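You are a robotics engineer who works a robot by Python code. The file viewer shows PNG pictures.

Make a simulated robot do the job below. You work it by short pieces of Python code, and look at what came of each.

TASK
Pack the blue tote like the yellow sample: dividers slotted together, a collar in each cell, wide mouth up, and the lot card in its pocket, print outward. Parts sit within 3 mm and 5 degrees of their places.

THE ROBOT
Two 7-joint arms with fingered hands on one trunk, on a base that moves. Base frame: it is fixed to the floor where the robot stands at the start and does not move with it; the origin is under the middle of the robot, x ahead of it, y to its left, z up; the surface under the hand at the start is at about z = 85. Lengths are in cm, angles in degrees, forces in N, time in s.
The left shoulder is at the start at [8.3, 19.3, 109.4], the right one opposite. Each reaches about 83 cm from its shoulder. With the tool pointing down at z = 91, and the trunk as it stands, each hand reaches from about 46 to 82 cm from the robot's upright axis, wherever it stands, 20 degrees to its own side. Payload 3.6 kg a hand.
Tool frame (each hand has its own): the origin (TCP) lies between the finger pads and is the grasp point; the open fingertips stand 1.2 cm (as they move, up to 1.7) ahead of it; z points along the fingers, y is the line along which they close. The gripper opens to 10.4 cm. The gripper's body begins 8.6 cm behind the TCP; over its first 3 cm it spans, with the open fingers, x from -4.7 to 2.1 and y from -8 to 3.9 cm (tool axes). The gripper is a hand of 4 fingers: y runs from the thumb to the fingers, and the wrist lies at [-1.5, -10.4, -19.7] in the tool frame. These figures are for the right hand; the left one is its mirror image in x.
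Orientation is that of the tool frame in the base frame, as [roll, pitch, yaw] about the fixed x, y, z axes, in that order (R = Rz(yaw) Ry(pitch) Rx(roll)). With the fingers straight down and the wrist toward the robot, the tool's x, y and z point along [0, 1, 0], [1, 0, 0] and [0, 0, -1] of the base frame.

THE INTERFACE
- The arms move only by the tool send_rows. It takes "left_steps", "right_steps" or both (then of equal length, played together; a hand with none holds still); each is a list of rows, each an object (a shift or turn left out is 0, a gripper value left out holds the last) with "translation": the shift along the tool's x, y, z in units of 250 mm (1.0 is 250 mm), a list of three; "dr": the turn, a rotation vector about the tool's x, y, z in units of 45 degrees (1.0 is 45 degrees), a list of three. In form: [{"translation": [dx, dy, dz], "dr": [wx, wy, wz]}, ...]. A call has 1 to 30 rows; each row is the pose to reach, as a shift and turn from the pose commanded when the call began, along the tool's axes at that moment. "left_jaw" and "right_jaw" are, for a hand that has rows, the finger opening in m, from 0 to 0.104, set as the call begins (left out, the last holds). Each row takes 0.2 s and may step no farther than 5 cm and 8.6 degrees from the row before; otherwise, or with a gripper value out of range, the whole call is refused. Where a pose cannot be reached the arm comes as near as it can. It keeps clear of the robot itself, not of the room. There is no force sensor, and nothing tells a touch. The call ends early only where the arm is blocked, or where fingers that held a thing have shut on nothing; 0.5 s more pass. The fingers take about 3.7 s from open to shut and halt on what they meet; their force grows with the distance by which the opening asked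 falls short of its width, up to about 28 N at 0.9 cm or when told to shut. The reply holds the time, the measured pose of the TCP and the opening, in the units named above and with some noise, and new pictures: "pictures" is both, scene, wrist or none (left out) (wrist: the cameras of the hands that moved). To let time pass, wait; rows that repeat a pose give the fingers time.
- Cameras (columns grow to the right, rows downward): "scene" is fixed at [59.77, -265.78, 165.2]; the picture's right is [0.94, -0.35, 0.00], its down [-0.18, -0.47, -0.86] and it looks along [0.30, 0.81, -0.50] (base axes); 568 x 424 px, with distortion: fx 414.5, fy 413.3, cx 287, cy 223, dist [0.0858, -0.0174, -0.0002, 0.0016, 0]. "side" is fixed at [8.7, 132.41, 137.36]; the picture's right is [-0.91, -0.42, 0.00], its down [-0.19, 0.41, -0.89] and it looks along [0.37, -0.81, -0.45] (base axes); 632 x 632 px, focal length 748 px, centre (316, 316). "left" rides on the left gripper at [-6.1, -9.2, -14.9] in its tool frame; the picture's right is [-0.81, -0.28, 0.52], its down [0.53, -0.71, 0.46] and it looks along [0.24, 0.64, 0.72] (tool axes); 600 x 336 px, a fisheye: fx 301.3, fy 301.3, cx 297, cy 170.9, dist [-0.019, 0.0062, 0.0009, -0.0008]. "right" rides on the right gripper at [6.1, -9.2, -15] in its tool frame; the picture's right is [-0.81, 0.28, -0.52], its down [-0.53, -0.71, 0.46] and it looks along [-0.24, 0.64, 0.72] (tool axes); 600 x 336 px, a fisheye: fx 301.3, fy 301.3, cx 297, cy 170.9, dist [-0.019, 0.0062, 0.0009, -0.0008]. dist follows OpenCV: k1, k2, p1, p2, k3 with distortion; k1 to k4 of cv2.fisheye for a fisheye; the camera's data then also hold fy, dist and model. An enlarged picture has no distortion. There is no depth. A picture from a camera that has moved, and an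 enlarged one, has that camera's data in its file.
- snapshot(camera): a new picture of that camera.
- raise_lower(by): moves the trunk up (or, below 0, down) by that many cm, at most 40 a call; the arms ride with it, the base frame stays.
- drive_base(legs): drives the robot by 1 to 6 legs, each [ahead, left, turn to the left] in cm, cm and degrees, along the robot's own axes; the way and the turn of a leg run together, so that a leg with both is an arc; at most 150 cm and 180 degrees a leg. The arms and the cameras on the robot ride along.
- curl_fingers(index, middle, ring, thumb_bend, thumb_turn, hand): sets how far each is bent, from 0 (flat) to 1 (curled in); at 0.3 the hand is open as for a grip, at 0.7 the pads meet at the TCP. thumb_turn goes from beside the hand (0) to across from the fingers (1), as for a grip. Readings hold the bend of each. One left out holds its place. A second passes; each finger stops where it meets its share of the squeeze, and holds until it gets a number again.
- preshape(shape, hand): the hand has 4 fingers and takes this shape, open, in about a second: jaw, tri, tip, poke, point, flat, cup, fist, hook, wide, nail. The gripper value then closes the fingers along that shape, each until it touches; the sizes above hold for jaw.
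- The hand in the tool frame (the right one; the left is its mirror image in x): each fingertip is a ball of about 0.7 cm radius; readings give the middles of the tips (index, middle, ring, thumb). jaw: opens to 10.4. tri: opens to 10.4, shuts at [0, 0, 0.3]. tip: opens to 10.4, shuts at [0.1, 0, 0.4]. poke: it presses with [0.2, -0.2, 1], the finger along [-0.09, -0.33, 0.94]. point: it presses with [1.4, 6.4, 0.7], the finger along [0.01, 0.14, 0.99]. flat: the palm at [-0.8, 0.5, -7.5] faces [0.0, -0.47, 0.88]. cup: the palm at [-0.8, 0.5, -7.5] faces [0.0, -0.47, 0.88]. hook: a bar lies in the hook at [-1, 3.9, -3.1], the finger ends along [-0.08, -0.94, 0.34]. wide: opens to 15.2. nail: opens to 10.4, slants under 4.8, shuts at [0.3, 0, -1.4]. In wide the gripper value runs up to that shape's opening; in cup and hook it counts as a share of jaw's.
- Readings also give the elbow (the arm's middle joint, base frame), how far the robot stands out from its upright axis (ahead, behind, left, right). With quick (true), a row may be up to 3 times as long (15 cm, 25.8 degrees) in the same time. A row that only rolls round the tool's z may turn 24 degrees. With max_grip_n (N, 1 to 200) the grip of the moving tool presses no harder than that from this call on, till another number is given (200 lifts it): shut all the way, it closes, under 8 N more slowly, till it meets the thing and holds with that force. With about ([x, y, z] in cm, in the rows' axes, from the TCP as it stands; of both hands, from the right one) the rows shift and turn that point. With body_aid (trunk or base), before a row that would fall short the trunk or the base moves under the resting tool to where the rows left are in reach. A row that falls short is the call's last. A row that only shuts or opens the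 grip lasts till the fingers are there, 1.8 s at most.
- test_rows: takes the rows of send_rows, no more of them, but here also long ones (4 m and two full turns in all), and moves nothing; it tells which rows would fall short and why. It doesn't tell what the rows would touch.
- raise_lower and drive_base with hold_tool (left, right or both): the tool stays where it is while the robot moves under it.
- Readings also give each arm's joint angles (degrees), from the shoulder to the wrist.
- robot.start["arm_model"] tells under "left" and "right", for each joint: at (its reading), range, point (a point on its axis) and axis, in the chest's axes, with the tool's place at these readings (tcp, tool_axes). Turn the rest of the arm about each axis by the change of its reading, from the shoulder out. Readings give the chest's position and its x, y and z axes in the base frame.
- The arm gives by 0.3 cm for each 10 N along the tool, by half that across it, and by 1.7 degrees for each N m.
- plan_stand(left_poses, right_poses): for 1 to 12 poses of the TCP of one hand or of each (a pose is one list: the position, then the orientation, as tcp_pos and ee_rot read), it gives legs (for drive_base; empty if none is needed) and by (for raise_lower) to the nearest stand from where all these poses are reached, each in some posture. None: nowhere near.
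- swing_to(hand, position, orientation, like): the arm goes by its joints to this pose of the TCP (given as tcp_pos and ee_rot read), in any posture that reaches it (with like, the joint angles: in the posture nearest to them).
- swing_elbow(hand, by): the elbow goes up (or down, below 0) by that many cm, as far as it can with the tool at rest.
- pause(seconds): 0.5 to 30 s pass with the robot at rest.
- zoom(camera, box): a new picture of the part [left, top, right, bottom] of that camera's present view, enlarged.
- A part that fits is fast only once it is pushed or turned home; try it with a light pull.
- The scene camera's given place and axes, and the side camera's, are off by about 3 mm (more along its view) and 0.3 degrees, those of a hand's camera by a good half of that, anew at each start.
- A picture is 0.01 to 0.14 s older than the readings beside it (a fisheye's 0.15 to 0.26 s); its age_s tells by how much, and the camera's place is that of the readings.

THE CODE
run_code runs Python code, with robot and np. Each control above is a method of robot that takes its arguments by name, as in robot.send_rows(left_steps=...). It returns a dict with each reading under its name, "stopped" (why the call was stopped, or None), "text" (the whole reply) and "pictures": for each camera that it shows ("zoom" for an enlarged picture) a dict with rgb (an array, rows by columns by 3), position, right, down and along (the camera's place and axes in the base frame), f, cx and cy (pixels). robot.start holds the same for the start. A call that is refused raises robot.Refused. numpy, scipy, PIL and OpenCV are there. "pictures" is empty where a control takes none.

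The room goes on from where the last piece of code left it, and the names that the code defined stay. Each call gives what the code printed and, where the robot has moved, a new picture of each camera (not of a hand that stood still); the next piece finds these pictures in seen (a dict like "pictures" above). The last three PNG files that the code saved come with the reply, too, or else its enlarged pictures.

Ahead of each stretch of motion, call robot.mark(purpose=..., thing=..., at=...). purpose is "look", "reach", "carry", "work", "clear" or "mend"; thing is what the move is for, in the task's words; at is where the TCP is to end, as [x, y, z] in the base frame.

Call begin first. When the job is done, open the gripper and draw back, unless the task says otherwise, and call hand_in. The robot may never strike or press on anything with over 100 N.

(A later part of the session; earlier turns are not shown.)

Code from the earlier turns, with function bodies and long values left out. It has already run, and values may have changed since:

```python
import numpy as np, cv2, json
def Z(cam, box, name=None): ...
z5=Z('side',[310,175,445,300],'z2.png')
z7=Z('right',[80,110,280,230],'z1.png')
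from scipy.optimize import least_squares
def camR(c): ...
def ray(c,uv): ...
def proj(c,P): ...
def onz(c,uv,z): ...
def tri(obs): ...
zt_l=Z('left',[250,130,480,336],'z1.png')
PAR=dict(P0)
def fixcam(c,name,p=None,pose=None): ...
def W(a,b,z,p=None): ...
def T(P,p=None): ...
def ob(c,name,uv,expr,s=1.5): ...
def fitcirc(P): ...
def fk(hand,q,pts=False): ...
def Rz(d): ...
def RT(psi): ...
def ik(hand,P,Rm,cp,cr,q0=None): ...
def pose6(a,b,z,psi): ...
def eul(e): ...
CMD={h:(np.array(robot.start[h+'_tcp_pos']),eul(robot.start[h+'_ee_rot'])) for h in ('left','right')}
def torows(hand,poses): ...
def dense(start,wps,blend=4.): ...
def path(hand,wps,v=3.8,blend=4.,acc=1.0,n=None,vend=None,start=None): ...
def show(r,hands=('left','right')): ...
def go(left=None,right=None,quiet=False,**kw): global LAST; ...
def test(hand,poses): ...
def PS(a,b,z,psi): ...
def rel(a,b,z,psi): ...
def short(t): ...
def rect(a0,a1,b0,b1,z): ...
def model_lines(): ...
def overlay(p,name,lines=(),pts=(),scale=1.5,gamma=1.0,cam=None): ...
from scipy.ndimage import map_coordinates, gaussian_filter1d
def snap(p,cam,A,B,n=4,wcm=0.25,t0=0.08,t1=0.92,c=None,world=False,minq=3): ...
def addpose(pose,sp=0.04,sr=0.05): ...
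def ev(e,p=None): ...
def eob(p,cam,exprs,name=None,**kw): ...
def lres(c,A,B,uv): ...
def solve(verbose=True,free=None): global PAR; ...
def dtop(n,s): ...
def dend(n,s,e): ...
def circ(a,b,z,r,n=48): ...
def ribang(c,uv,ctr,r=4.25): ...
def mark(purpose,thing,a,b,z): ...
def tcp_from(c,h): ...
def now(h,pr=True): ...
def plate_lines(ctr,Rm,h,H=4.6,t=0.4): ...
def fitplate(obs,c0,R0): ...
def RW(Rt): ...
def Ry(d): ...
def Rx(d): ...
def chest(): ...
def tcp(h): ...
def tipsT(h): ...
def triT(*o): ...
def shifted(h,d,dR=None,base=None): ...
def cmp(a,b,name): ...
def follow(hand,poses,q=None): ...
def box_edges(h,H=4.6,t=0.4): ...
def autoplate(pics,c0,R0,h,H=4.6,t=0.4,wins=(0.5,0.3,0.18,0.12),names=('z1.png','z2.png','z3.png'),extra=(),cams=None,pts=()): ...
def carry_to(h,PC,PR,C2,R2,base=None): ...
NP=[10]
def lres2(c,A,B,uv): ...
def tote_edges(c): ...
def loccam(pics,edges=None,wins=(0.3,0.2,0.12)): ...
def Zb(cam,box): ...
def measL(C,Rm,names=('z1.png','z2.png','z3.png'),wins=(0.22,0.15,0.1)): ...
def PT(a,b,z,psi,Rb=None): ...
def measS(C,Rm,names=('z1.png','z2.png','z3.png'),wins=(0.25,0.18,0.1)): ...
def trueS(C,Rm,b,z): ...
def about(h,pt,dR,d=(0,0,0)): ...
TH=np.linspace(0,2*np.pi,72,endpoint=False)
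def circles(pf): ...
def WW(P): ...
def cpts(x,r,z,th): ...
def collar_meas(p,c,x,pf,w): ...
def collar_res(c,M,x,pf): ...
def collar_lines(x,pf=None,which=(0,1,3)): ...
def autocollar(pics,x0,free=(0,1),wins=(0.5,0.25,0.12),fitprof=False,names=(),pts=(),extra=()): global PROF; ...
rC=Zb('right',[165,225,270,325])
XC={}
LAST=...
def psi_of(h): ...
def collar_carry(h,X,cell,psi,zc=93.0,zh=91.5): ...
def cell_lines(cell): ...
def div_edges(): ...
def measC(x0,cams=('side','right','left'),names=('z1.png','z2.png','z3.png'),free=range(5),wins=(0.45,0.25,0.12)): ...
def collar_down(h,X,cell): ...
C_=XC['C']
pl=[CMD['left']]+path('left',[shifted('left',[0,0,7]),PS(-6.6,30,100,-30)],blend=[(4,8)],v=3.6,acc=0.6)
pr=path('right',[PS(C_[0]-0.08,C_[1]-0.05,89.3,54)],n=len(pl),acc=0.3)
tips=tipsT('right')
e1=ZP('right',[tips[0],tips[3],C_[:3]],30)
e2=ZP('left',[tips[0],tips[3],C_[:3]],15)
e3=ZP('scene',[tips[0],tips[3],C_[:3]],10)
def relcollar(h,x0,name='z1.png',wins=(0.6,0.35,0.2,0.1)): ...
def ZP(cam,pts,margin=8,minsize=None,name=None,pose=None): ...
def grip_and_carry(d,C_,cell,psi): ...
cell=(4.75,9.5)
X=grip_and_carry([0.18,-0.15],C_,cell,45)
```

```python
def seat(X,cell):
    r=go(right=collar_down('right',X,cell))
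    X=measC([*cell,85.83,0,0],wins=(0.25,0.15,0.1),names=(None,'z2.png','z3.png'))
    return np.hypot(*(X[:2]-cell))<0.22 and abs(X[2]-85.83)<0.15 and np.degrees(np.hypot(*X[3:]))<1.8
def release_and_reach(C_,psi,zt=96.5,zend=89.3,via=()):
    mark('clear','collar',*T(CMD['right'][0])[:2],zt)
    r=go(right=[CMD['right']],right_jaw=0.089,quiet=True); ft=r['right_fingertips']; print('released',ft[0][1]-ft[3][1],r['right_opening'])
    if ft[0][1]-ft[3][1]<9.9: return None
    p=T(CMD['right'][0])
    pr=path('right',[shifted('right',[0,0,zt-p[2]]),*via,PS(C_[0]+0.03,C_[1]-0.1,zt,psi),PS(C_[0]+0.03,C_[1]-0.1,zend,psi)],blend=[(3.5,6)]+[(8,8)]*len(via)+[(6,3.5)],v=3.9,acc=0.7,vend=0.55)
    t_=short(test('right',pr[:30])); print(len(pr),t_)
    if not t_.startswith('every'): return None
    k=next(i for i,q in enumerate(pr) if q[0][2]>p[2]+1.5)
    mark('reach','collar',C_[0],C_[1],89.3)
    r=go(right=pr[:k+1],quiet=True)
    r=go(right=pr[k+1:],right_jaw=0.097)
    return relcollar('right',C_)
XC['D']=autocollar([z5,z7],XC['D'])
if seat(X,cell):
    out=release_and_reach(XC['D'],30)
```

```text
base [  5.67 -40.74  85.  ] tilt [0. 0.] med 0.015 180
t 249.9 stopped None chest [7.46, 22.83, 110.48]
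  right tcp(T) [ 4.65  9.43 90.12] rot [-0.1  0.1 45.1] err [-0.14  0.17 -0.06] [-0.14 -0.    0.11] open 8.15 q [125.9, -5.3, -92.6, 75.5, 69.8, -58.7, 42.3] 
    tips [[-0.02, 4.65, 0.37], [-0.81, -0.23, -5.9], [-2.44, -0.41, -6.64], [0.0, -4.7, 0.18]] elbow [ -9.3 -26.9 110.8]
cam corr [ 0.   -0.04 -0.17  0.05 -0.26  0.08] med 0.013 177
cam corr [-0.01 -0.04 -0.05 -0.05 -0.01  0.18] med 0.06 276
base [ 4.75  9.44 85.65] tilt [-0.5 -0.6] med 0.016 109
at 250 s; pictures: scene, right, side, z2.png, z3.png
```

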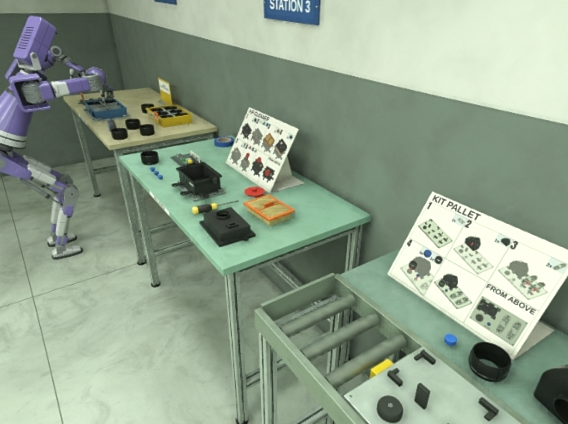

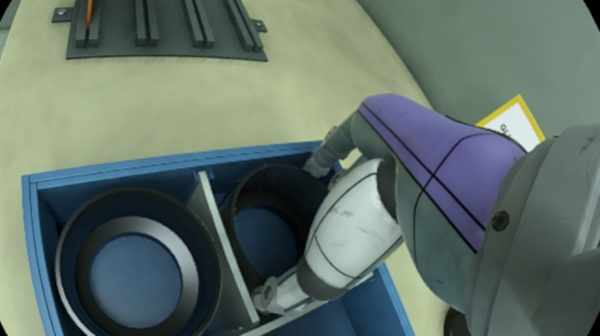

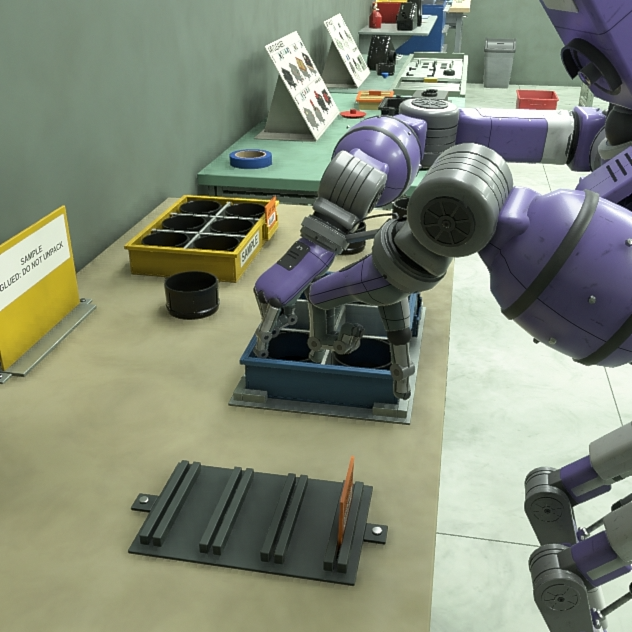

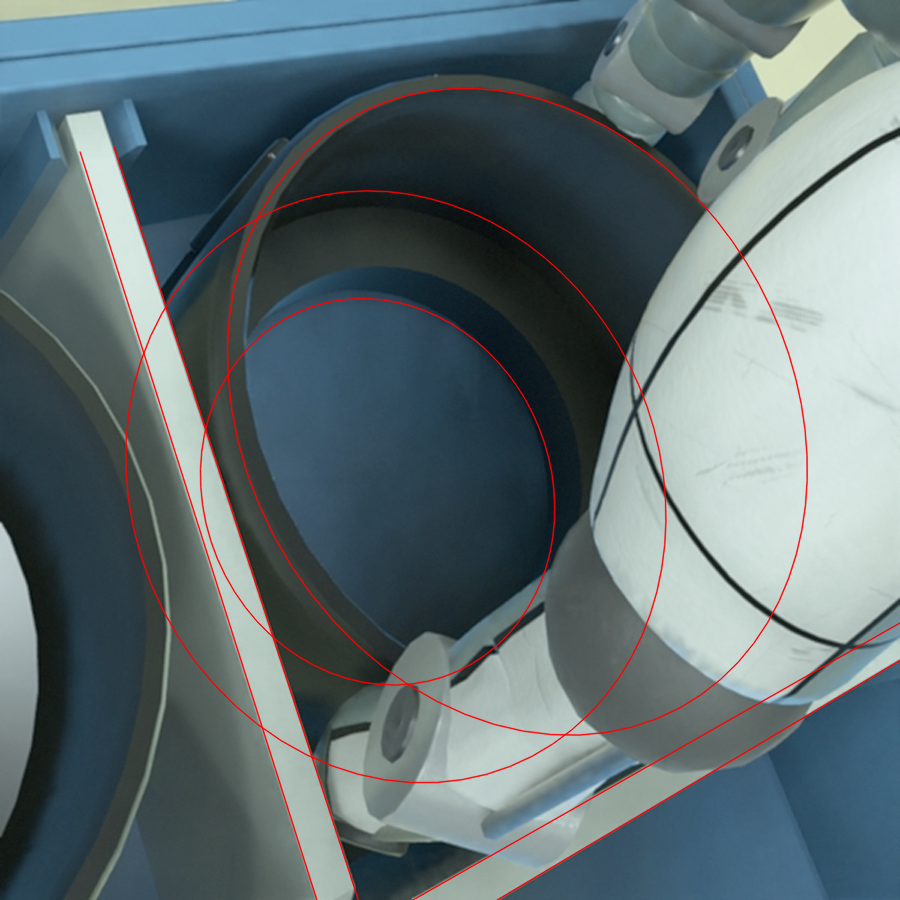

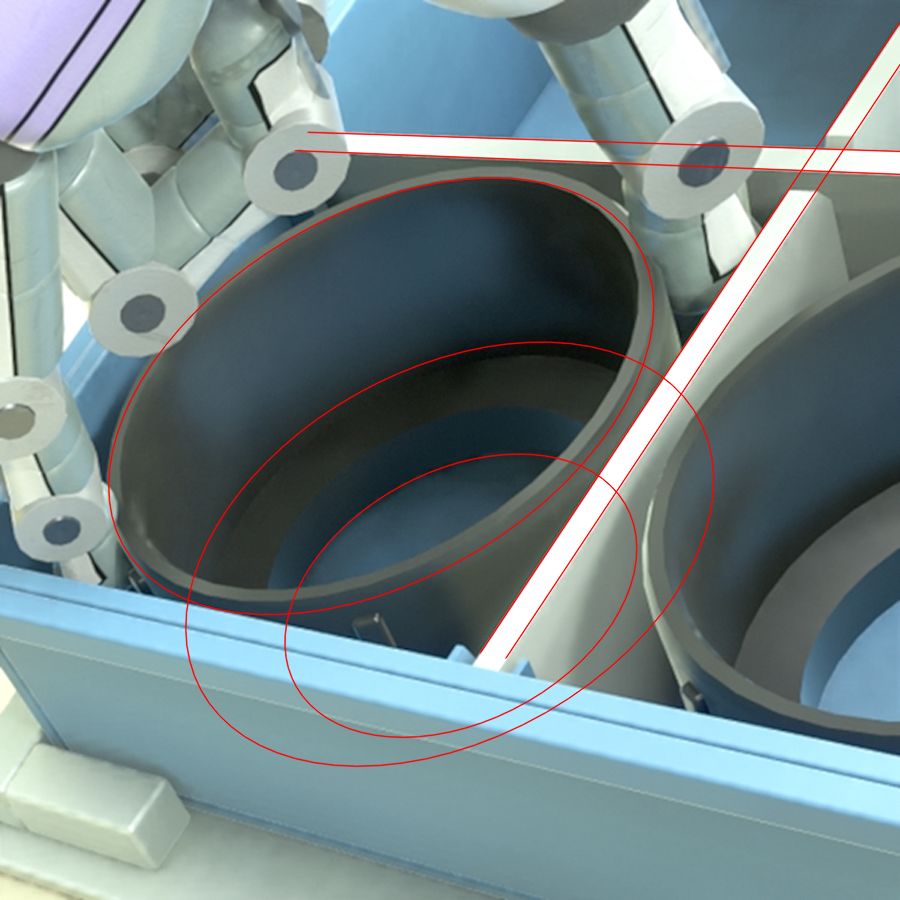

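```python
def release_and_reach(C_,psi,zt=96.5,zend=92.6,via=()):
    p=T(CMD['right'][0])
    pr=path('right',[shifted('right',[0,0,zt-p[2]]),*via,PS(C_[0],C_[1]-0.05,zt,psi),PS(C_[0],C_[1]-0.05,zend,psi)],blend=[(3.5,6)]+[(8,8)]*len(via)+[(6,3.2)],v=3.9,acc=0.65)
    t_=short(test('right',pr[:29]+[PS(C_[0],C_[1],89.2,psi)])); print(len(pr),t_)
    if not t_.startswith('every'): return None
    mark('clear','collar',*p[:2],zt)
    r=go(right=[CMD['right']],right_jaw=0.089,quiet=True); ft=r['right_fingertips']; print('released',ft[0][1]-ft[3][1],r['right_opening'])
    if ft[0][1]-ft[3][1]<9.85: return None
    mark('reach','collar',C_[0],C_[1],89.3)
    r=go(right=pr)
    return relcollar('right',C_)
out=release_and_reach(XC['D'],30)
```

```text
21 every row is in reach
released 10.379999999999999 8.94
t 255.6 stopped None chest [7.38, 22.74, 110.57]
  right tcp(T) [  5.48 -40.77  92.56] rot [ 0.   0.3 29.9] err [-0.19  0.01 -0.04] [-0.15  0.26 -0.09] open 8.95 q [122.8, 71.8, -84.5, 107.3, 88.0, -58.6, 6.1] 
    tips [[0.08, 5.1, 0.38], [-0.79, -0.43, -4.79], [-2.5, -0.68, -5.59], [-0.03, -5.28, 0.26]] elbow [-27.7 -61.  109.7]
base [  5.42 -40.76  84.95] tilt [0. 0.] med 0.011 100
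collar top centre - tcp (T) [ 0.06 -0.13 -2.88] tool [-0.15  0.    2.88]
at 256 s; pictures: scene, right, side, z1.png
```

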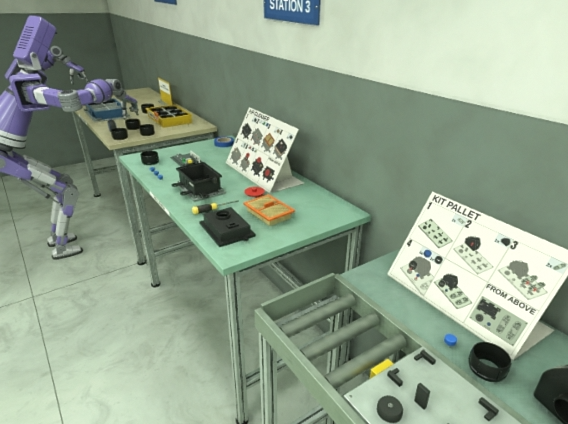

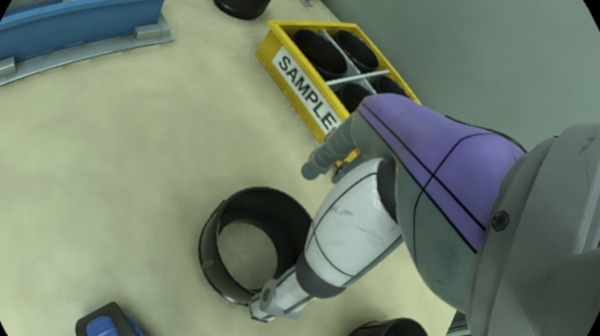

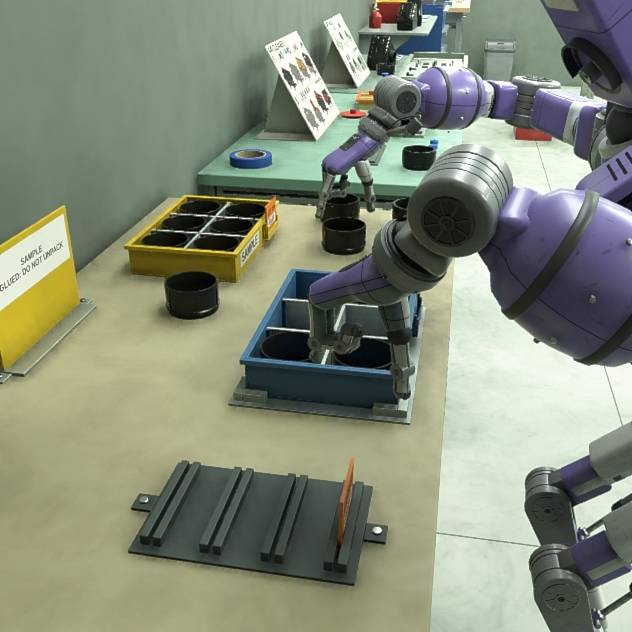

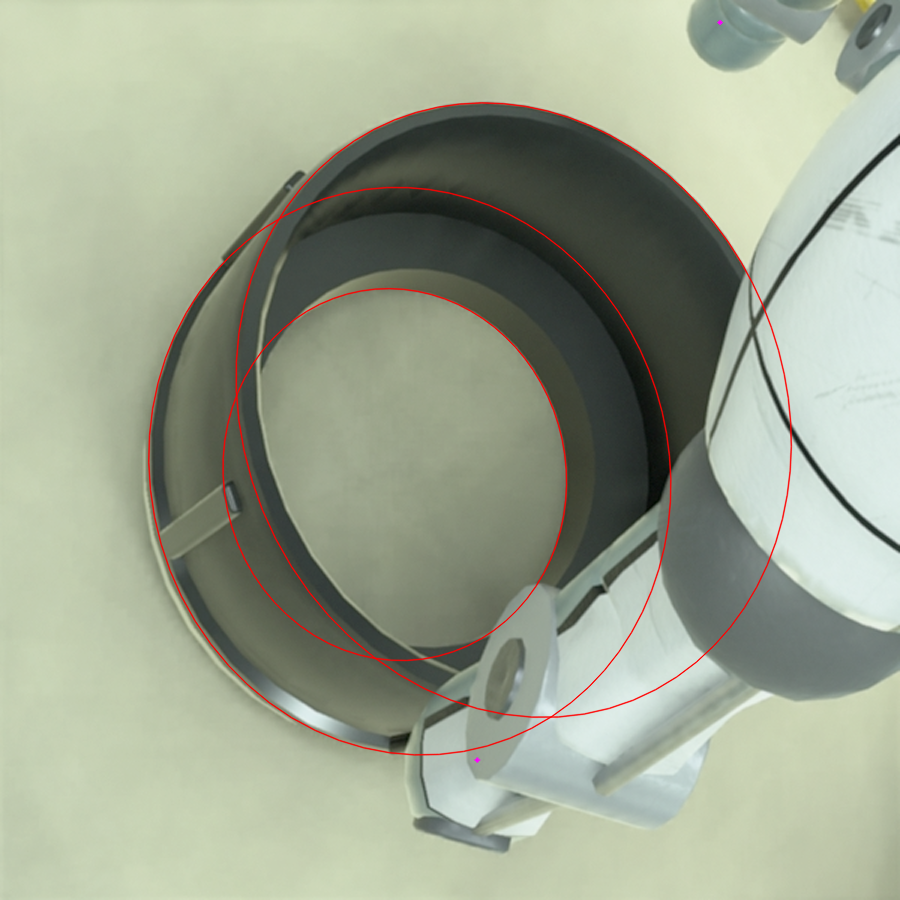

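```python
def pick_and_carry(d,cell,psi,cams=('side','right','left')):
    r=go(right=path('right',[shifted('right',[d[0],d[1],d[2]-0.5])],acc=0.6),right_jaw=0.095,quiet=True)
    r=go(right=[CMD['right']]*2,right_jaw=0.0,max_grip_n=6)
    ft=r['right_fingertips']
    if not 9.1<ft[0][1]-ft[3][1]<9.8: print('odd grip'); return None
    C_=T(CMD['right'][0])+[-0.03,0.1,-4.3]
    mark('carry','collar',*cell,90.1)
    p,ok=collar_carry('right',C_,cell,psi,zh=91.6)
    if not ok: return None
    r=go(right=p)
    return measC([*cell,91.5,0,0],cams=cams)
cell=(4.75,0.)
X=pick_and_carry(out[1],cell,43.5)
```

```text
t 258.5 stopped None chest [7.43, 22.69, 110.39]
  right tcp(T) [  5.69 -40.94  89.2 ] rot [ 0.1  0.2 29.9] err [-0.04 -0.02 -0.02] [-0.01  0.22 -0.09] open 7.96 q [122.4, 71.8, -89.7, 106.9, 86.2, -53.1, 6.0] 
    tips [[-0.01, 4.43, 0.39], [-0.86, -0.33, -5.38], [-2.5, -0.64, -6.1], [-0.01, -4.91, 0.31]] elbow [-28.  -61.1 109.5]
21 every row is in reach
t 263.3 stopped None chest [7.34, 22.71, 110.48]
  right tcp(T) [ 4.73 -0.02 95.81] rot [ 0.1  0.1 43.4] err [-0.08  0.07 -0.09] [ 0.    0.14 -0.09] open 8.05 q [131.1, 11.6, -88.7, 92.4, 74.4, -63.7, 42.3] 
    tips [[-0.01, 4.43, 0.39], [-0.76, -0.26, -5.93], [-2.49, -0.41, -6.61], [-0.02, -4.82, 0.33]] elbow [ -9.6 -36.2 114.1]
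cam corr [-0.01 -0.09 -0.04 -0.02  0.06  0.51] med 0.019 251
cam corr [-0.06  0.12  0.    0.08  0.19 -0.04] med 0.061 273
base [ 4.51  0.18 91.65] tilt [-0.   0.4] med 0.013 158
at 263 s; pictures: scene, right, side, z1.png, z2.png, z3.png
```

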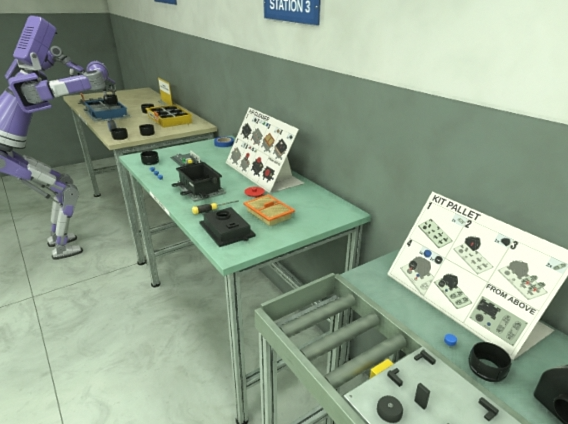

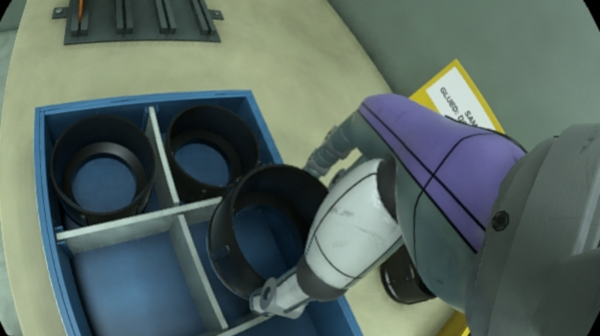

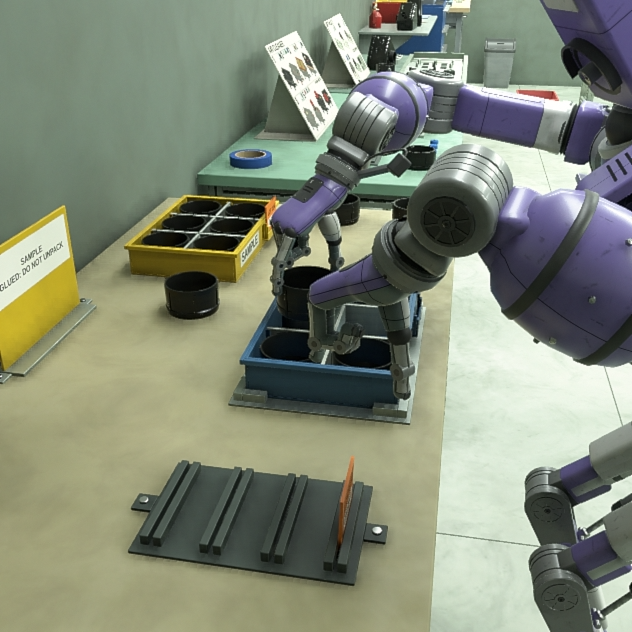

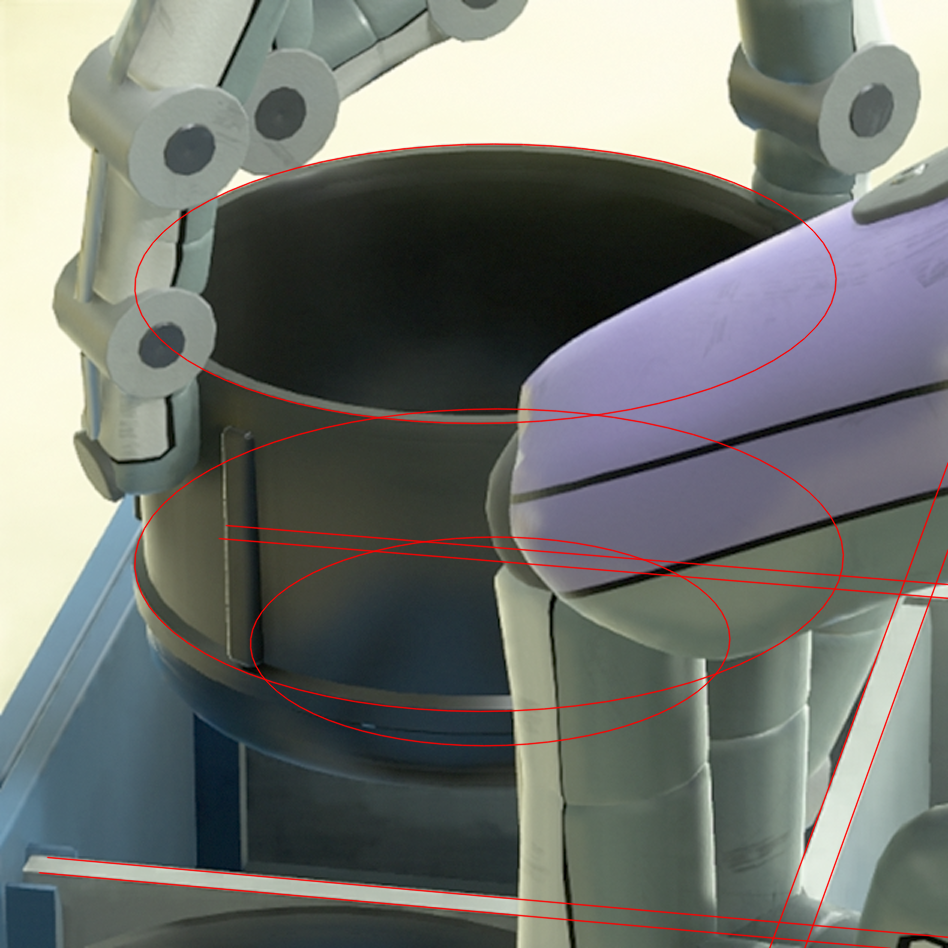

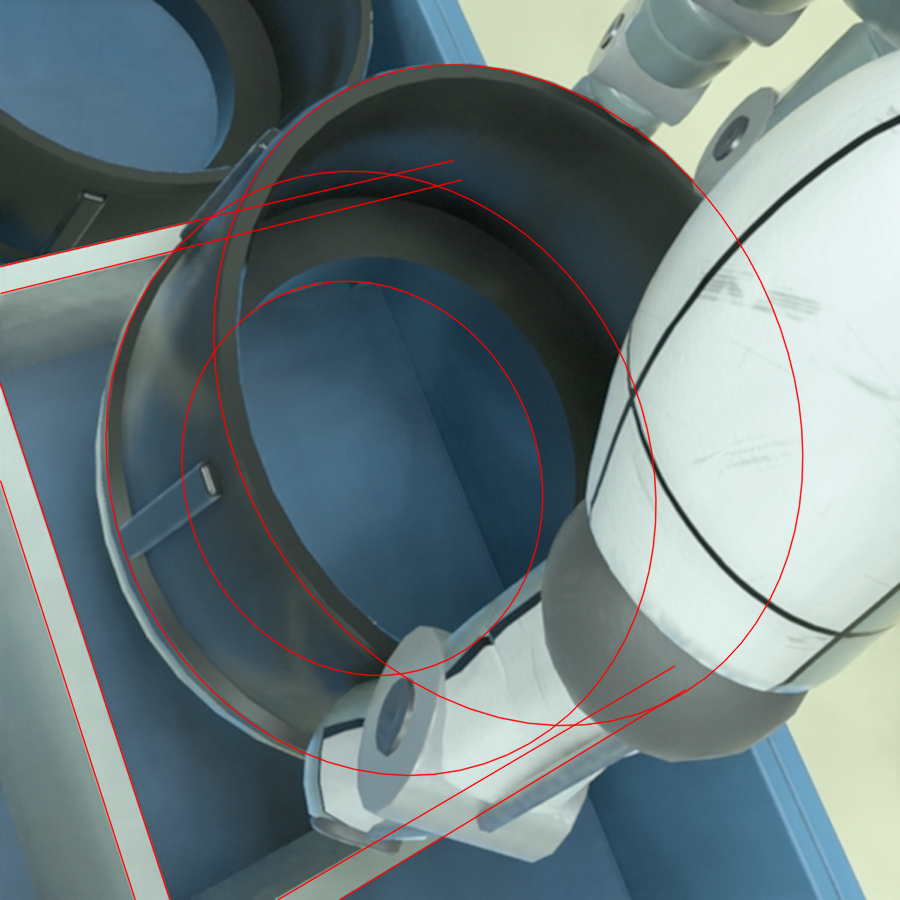

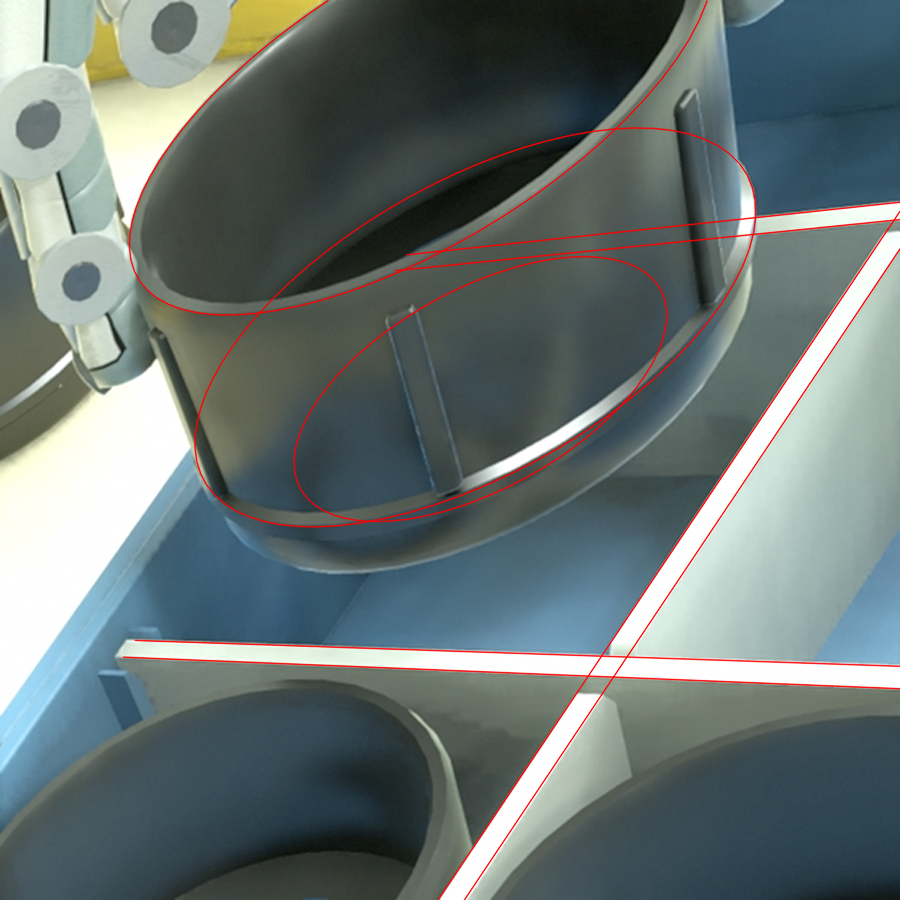

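```python
def seat(X,cell,cams=('side','right','left')):
    r=go(right=collar_down('right',X,cell))
    return measC([*cell,85.85,0,0],cams=cams,wins=(0.15,0.1),free=(0,1))
X=seat(X,cell)
```

```text
t 265.6 stopped None chest [7.34, 22.69, 110.46]
  right tcp(T) [ 5.11 -0.31 90.07] rot [ 0.2  0.  43.6] err [ 0.08 -0.04  0.1 ] [0.14 0.14 0.11] open 8.05 q [125.8, 12.3, -92.8, 93.2, 68.0, -58.9, 44.3] 
    tips [[-0.01, 4.43, 0.39], [-0.76, -0.26, -5.93], [-2.49, -0.41, -6.61], [-0.02, -4.82, 0.33]] elbow [ -9.3 -36.4 111. ]
cam corr [ 0.11  0.18 -0.05  0.09 -0.31  0.05] med 0.015 207
cam corr [-0.09  0.16  0.01  0.1   0.2  -0.03] med 0.061 295
base [ 4.72 -0.09 85.85] tilt [0. 0.] med 0.027 72
at 266 s; pictures: scene, right, side, z1.png, z2.png, z3.png
```

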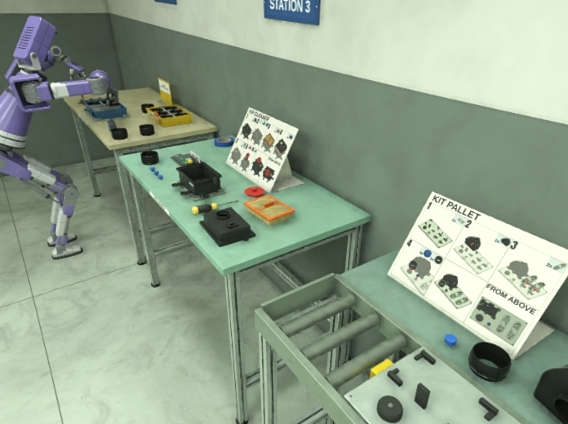

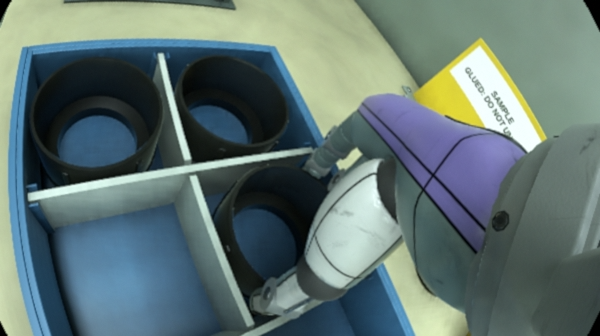

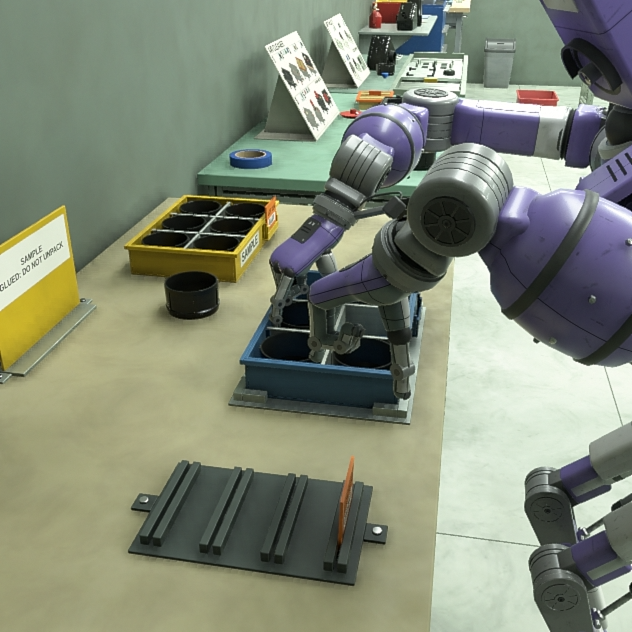

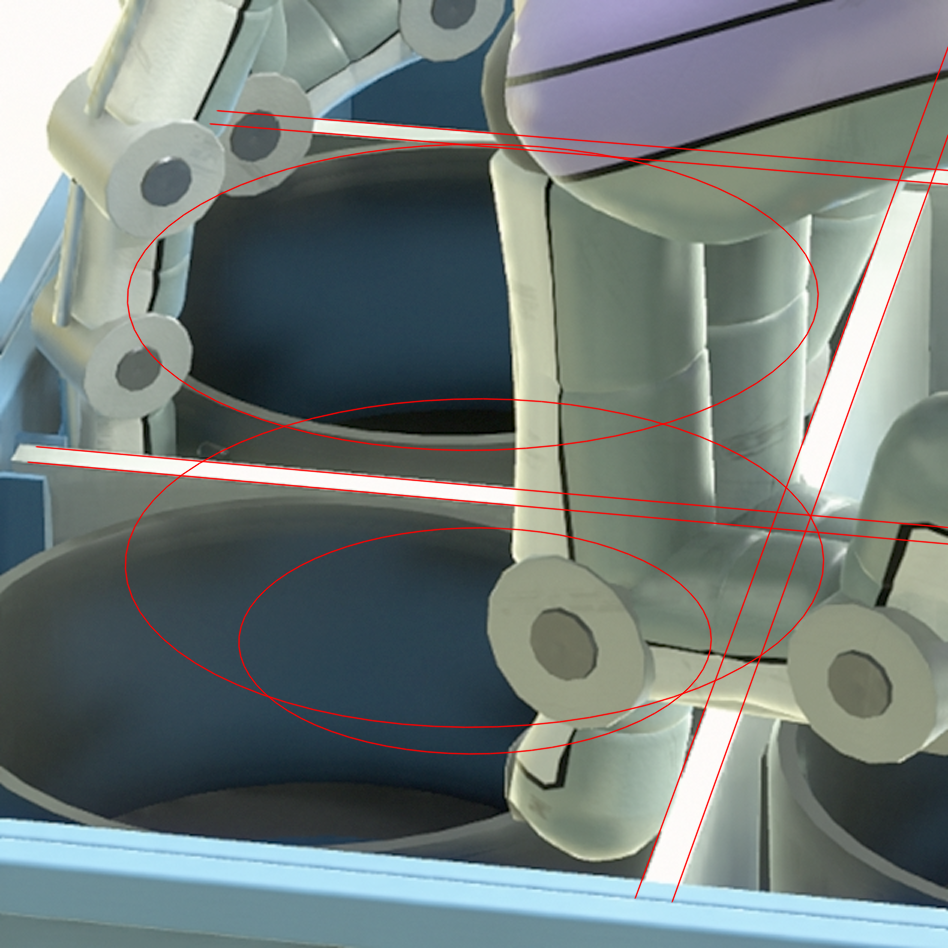

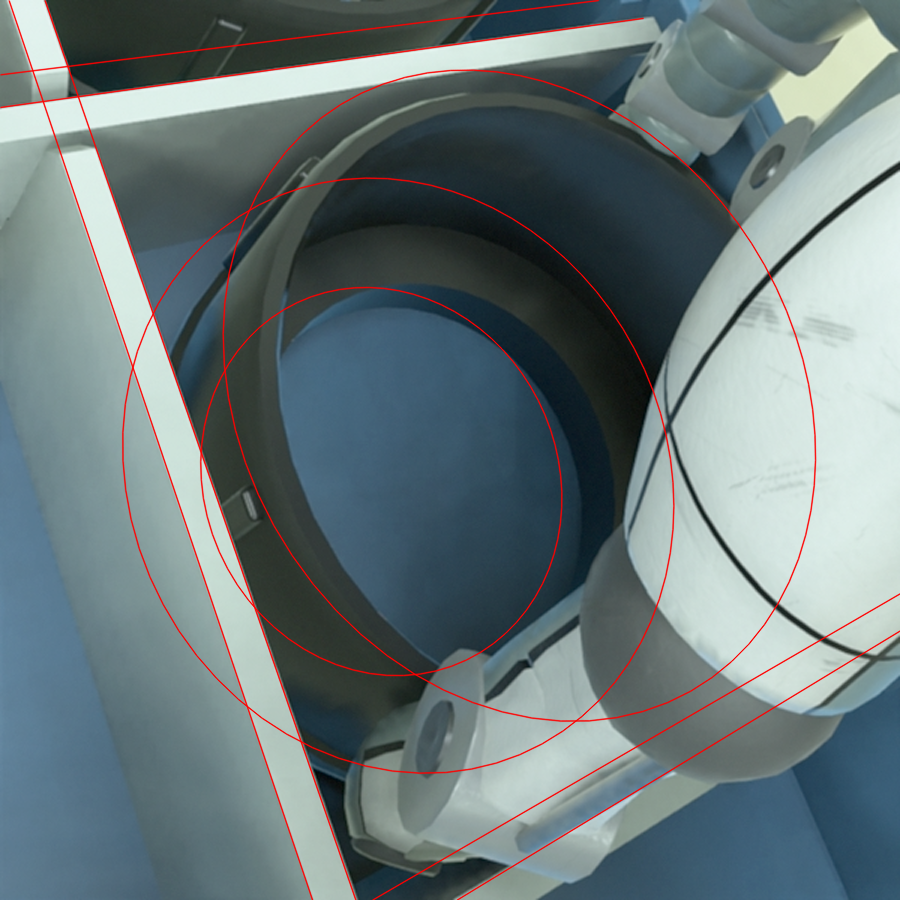

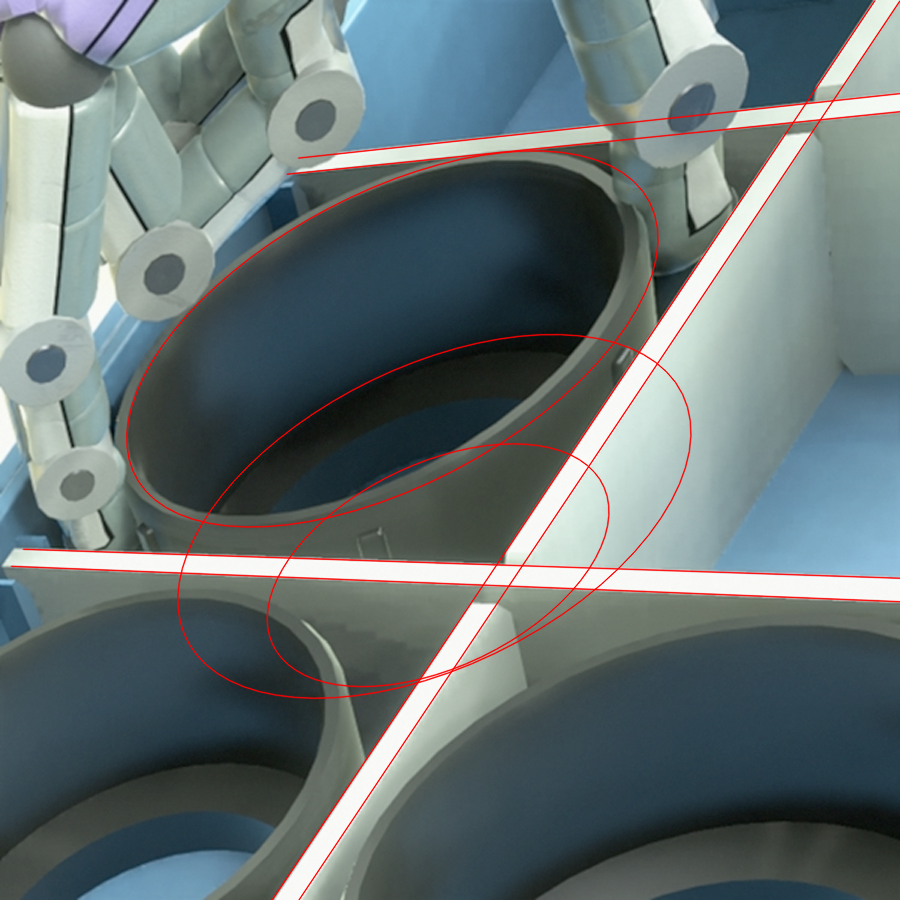

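```python
def psnap(p,c,P,Nw,Tw,w,im,minq):
    H,Wd=im.shape; u=proj(c,P); tg=proj(c,P+0.01*Tw)-u; tg/=np.linalg.norm(tg,axis=1)[:,None]; nn=np.c_[-tg[:,1],tg[:,0]]
    nn*=np.sign(((proj(c,P+0.01*Nw)-u)*nn).sum(1))[:,None]; dep=(P-c['position'])@c['along']; out=[]
    for j in range(len(P)):
        if dep[j]<3: continue
        sc=c['f']/dep[j]; ww=max(2.5,w*sc)
        if not(ww+5<u[j,0]<Wd-ww-5 and ww+5<u[j,1]<H-ww-5): continue
        s=np.arange(-ww-3,ww+3,0.33); l=np.arange(-3,4)
        pr=map_coordinates(im,[u[j,1]+s[:,None]*nn[j,1]+l*tg[j,1]-.5,u[j,0]+s[:,None]*nn[j,0]+l*tg[j,0]-.5],order=1).mean(1)
        g=gaussian_filter1d(pr,2.5,order=1)*3; g[np.abs(s)>ww]=0; k=g.argmax()
        if g[k]<minq or abs(s[k])>ww-0.5: continue
        out.append((j,u[j]+s[k]*nn[j],nn[j]/sc))
    if not out: return None
    return np.array([a[0] for a in out]),np.array([a[1] for a in out]),np.array([a[2] for a in out])
def ref_points(c):
    o=T(c['position']); P=[];N=[];Tg=[]
    def add(A,B,n):
        A=np.array(A,float);B=np.array(B,float);L=np.linalg.norm(B-A)
        for t in np.linspace(0.03,0.97,int(L*0.9)): P.append(A+(B-A)*t);N.append(n);Tg.append((B-A)/L)
    for s in (-1,1):
        add((s*.2,-13.5,90.43),(s*.2,13.5,90.43),(-s,0,0))
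        for b in (-4.72,4.72): add((-9,b+s*.2,90.43),(9,b+s*.2,90.43),(0,-s,0))
        oa,ob_,ia,ib,zr=[PAR[k] for k in ('oa','ob','ia','ib','zr')]
        if s*o[0]<oa: add((s*oa,-ob_,zr),(s*oa,ob_,zr),(s,0,0))
        if s*o[1]<ob_: add((-oa,s*ob_,zr),(oa,s*ob_,zr),(0,s,0))
        add((s*ia,-ib,zr),(s*ia,ib,zr),(s,0,0)); add((-ia,s*ib,zr),(ia,s*ib,zr),(0,s,0))
    A=Rz(PAR['th']); return WW(np.array(P)),np.array(N,float)@A.T,np.array(Tg)@A.T
def loccam2(pics,wins=(0.35,0.2,0.1)):
    NP[0]+=1; ps=f'X{NP[0]}'; ks=[f'{ps}_{t}{i}' for t in 'pr' for i in range(3)]
    for k_ in ks: PAR[k_]=0.
    for p in pics: p['pose']=ps
    P,N,Tg=ref_points(pics[0])
    for w in wins:
        M=[(p,psnap(p,fixcam(p,p['cam']),P,N,Tg,w,p['rgb'].astype(float).mean(2),3)) for p in pics]; M=[m for m in M if m[1] is not None]
        def f(x):
            PAR.update(zip(ks,x)); return np.concatenate([((proj(fixcam(p,p['cam']),P[j])-uv)*n).sum(1) for p,(j,uv,n) in M]+[x*0.12]*3)
        s=least_squares(f,[PAR[k_] for k_ in ks],loss='cauchy',f_scale=w/4); PAR.update(zip(ks,s.x))
    print('cam corr',s.x.round(2),'med',np.median(np.abs(s.fun)).round(3),len(s.fun)); return ps
RIM=[3.88,4.8]
def rimfit(pics,x0,free=(0,1,2,3,4),wins=(0.35,0.2,0.1),fitr=False,quiet=False):
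    x=np.r_[np.array(x0,float),RIM[0]]; free=list(free)+([5] if fitr else []); cams=[fixcam(p,p['cam']) for p in pics]; A=Rz(PAR['th'])
    N=np.c_[np.cos(TH),np.sin(TH),0*TH]@A.T; Tg=np.c_[-np.sin(TH),np.cos(TH),0*TH]@A.T
    for w in wins:
        M=[(c,psnap(p,c,cpts(x,x[5],RIM[1],TH),N,Tg,w,np.minimum(p['rgb'][...,0].astype(float),80),1.2)) for p,c in zip(pics,cams)]; M=[m for m in M if m[1] is not None]; v0=x[free]
        def f(v):
            y=x.copy(); y[free]=v; return np.concatenate([((proj(c,cpts(y,y[5],RIM[1],TH[j]))-uv)*n).sum(1) for c,(j,uv,n) in M]+[0.03*(v-v0)])
        s=least_squares(f,v0,loss='cauchy',f_scale=w/5); x[free]=s.x
    print('rim: base',x[:3].round(2),'top ctr',(x[:2]+4.8*np.array([x[4],-x[3]])).round(2),'tilt',np.degrees(x[3:5]).round(1),'r',x[5].round(2),'med',np.median(np.abs(s.fun)).round(3),len(s.fun)); return x[:5]
def rim_lines(x):
    P=[T(q) for q in cpts(x,*RIM,TH)]; return list(zip(P,P[1:]+P[:1]))
def measC(x0,cams=('side','right','left'),names=('z1.png','z2.png','z3.png'),free=range(5),wins=(0.45,0.25,0.12),incell=False,**kw):
    x0=np.array(x0,float); pts=[x0[:3]+[4.4*np.cos(t),4.4*np.sin(t),z] for t in TH[::6] for z in (0,4.8)]; pics=[]
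    for cam in cams:
        p=ZP(cam,pts,10); pics.append(p)
        if cam in('left','right'):
            bx=[[300,0,540,200]] if cam=='left' else [[0,16,320,336],[300,200,436,336]]
            loccam2([p]+[Zb(cam,b) for b in bx])
    if not incell: return autocollar(pics,x0,free=free,names=names,extra=div_edges(),wins=wins)
    x=rimfit(pics,x0,free=free,**kw)
    for p,n in zip(pics,names):
        if n: overlay(p,n,rim_lines(x)+div_edges(),gamma=0.7,scale=1)
    return x
X=measC([4.85,-0.1,85.83,0,0],incell=True,fitr=True)
```

```text
cam corr [-0.06 -0.2   0.05  0.01 -0.31  0.07] med 0.019 314
cam corr [-0.07  0.08 -0.07  0.    0.1   0.03] med 0.013 294
rim: base [ 4.94 -0.07 85.86] top ctr [ 4.97 -0.07] tilt [-0.1  0.3] r 3.93 med 0.006 137
at 266 s; pictures: z1.png, z2.png, z3.png
```

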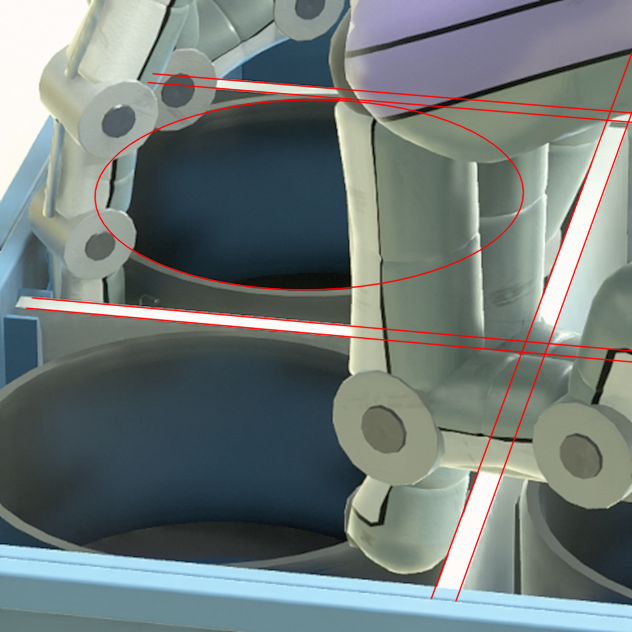

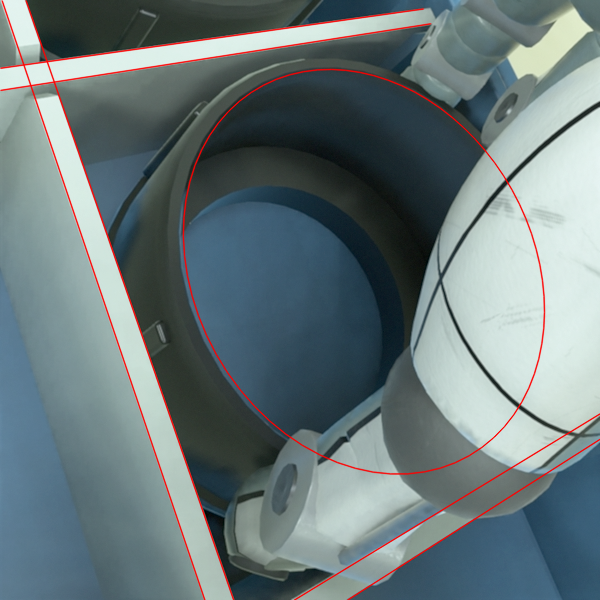

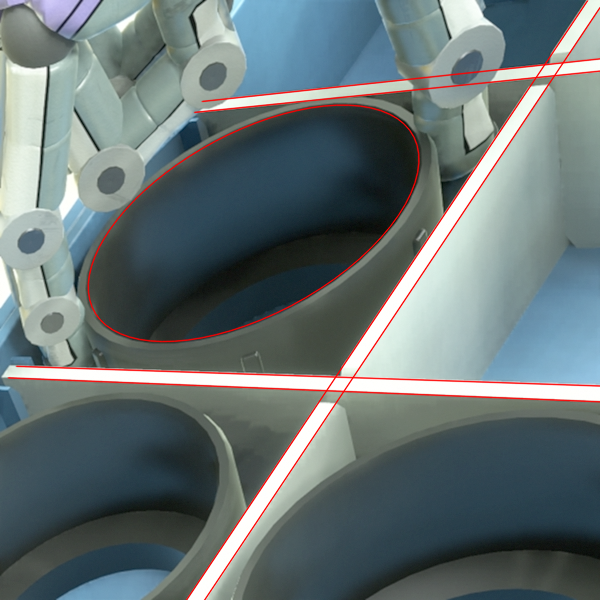

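```python
RIM[0]=3.93; RIM[1]=4.82
r=go(right=path('right',[shifted('right',[-0.17,0.05,0.08])],n=1),quiet=True)
X=measC([4.8,0,85.83,0,0],incell=True,names=())
tE=short(test('right',[PS(4.75,0,96.5,45),PS(9,-56.2,96.5,64),PS(9,-56.2,89.2,64),PS(9,-56.2,97.3,64),PS(-4.75,0,97.3,43.5),PS(-4.75,0,90,43.5)])); print(tE)
if np.hypot(*(X[:2]-cell))<0.16:
    out=release_and_reach(XC['E'],64 if tE.startswith('every') else 4)
```

```text
cam corr [ 0.09 -0.19  0.12  0.02 -0.25  0.09] med 0.018 313
cam corr [-0.06  0.06 -0.07  0.02  0.08  0.04] med 0.012 301
rim: base [ 4.86 -0.09 85.82] top ctr [ 4.87 -0.09] tilt [-0.1  0.1] r 3.93 med 0.006 135
every row is in reach
23 every row is in reach
released 10.18 8.84
t 272.5 stopped None chest [7.22, 22.81, 110.26]
  right tcp(T) [  8.91 -56.27  92.52] rot [ 0.   0.  63.8] err [-0.09 -0.06 -0.08] [ 0.   -0.   -0.19] open 8.74 q [120.0, 58.7, -76.1, 48.5, 117.0, -87.2, -73.7] 
    tips [[0.01, 5.13, 0.37], [-0.82, -0.39, -4.74], [-2.52, -0.72, -5.48], [0.05, -5.18, 0.31]] elbow [-21.8 -57.8 108.7]
base [  8.97 -56.72  84.99] tilt [0. 0.] med 0.012 107
collar top centre - tcp (T) [ 0.02 -0.49 -2.65] tool [-0.23 -0.43  2.65]
at 273 s; pictures: scene, right, side, z1.png
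```

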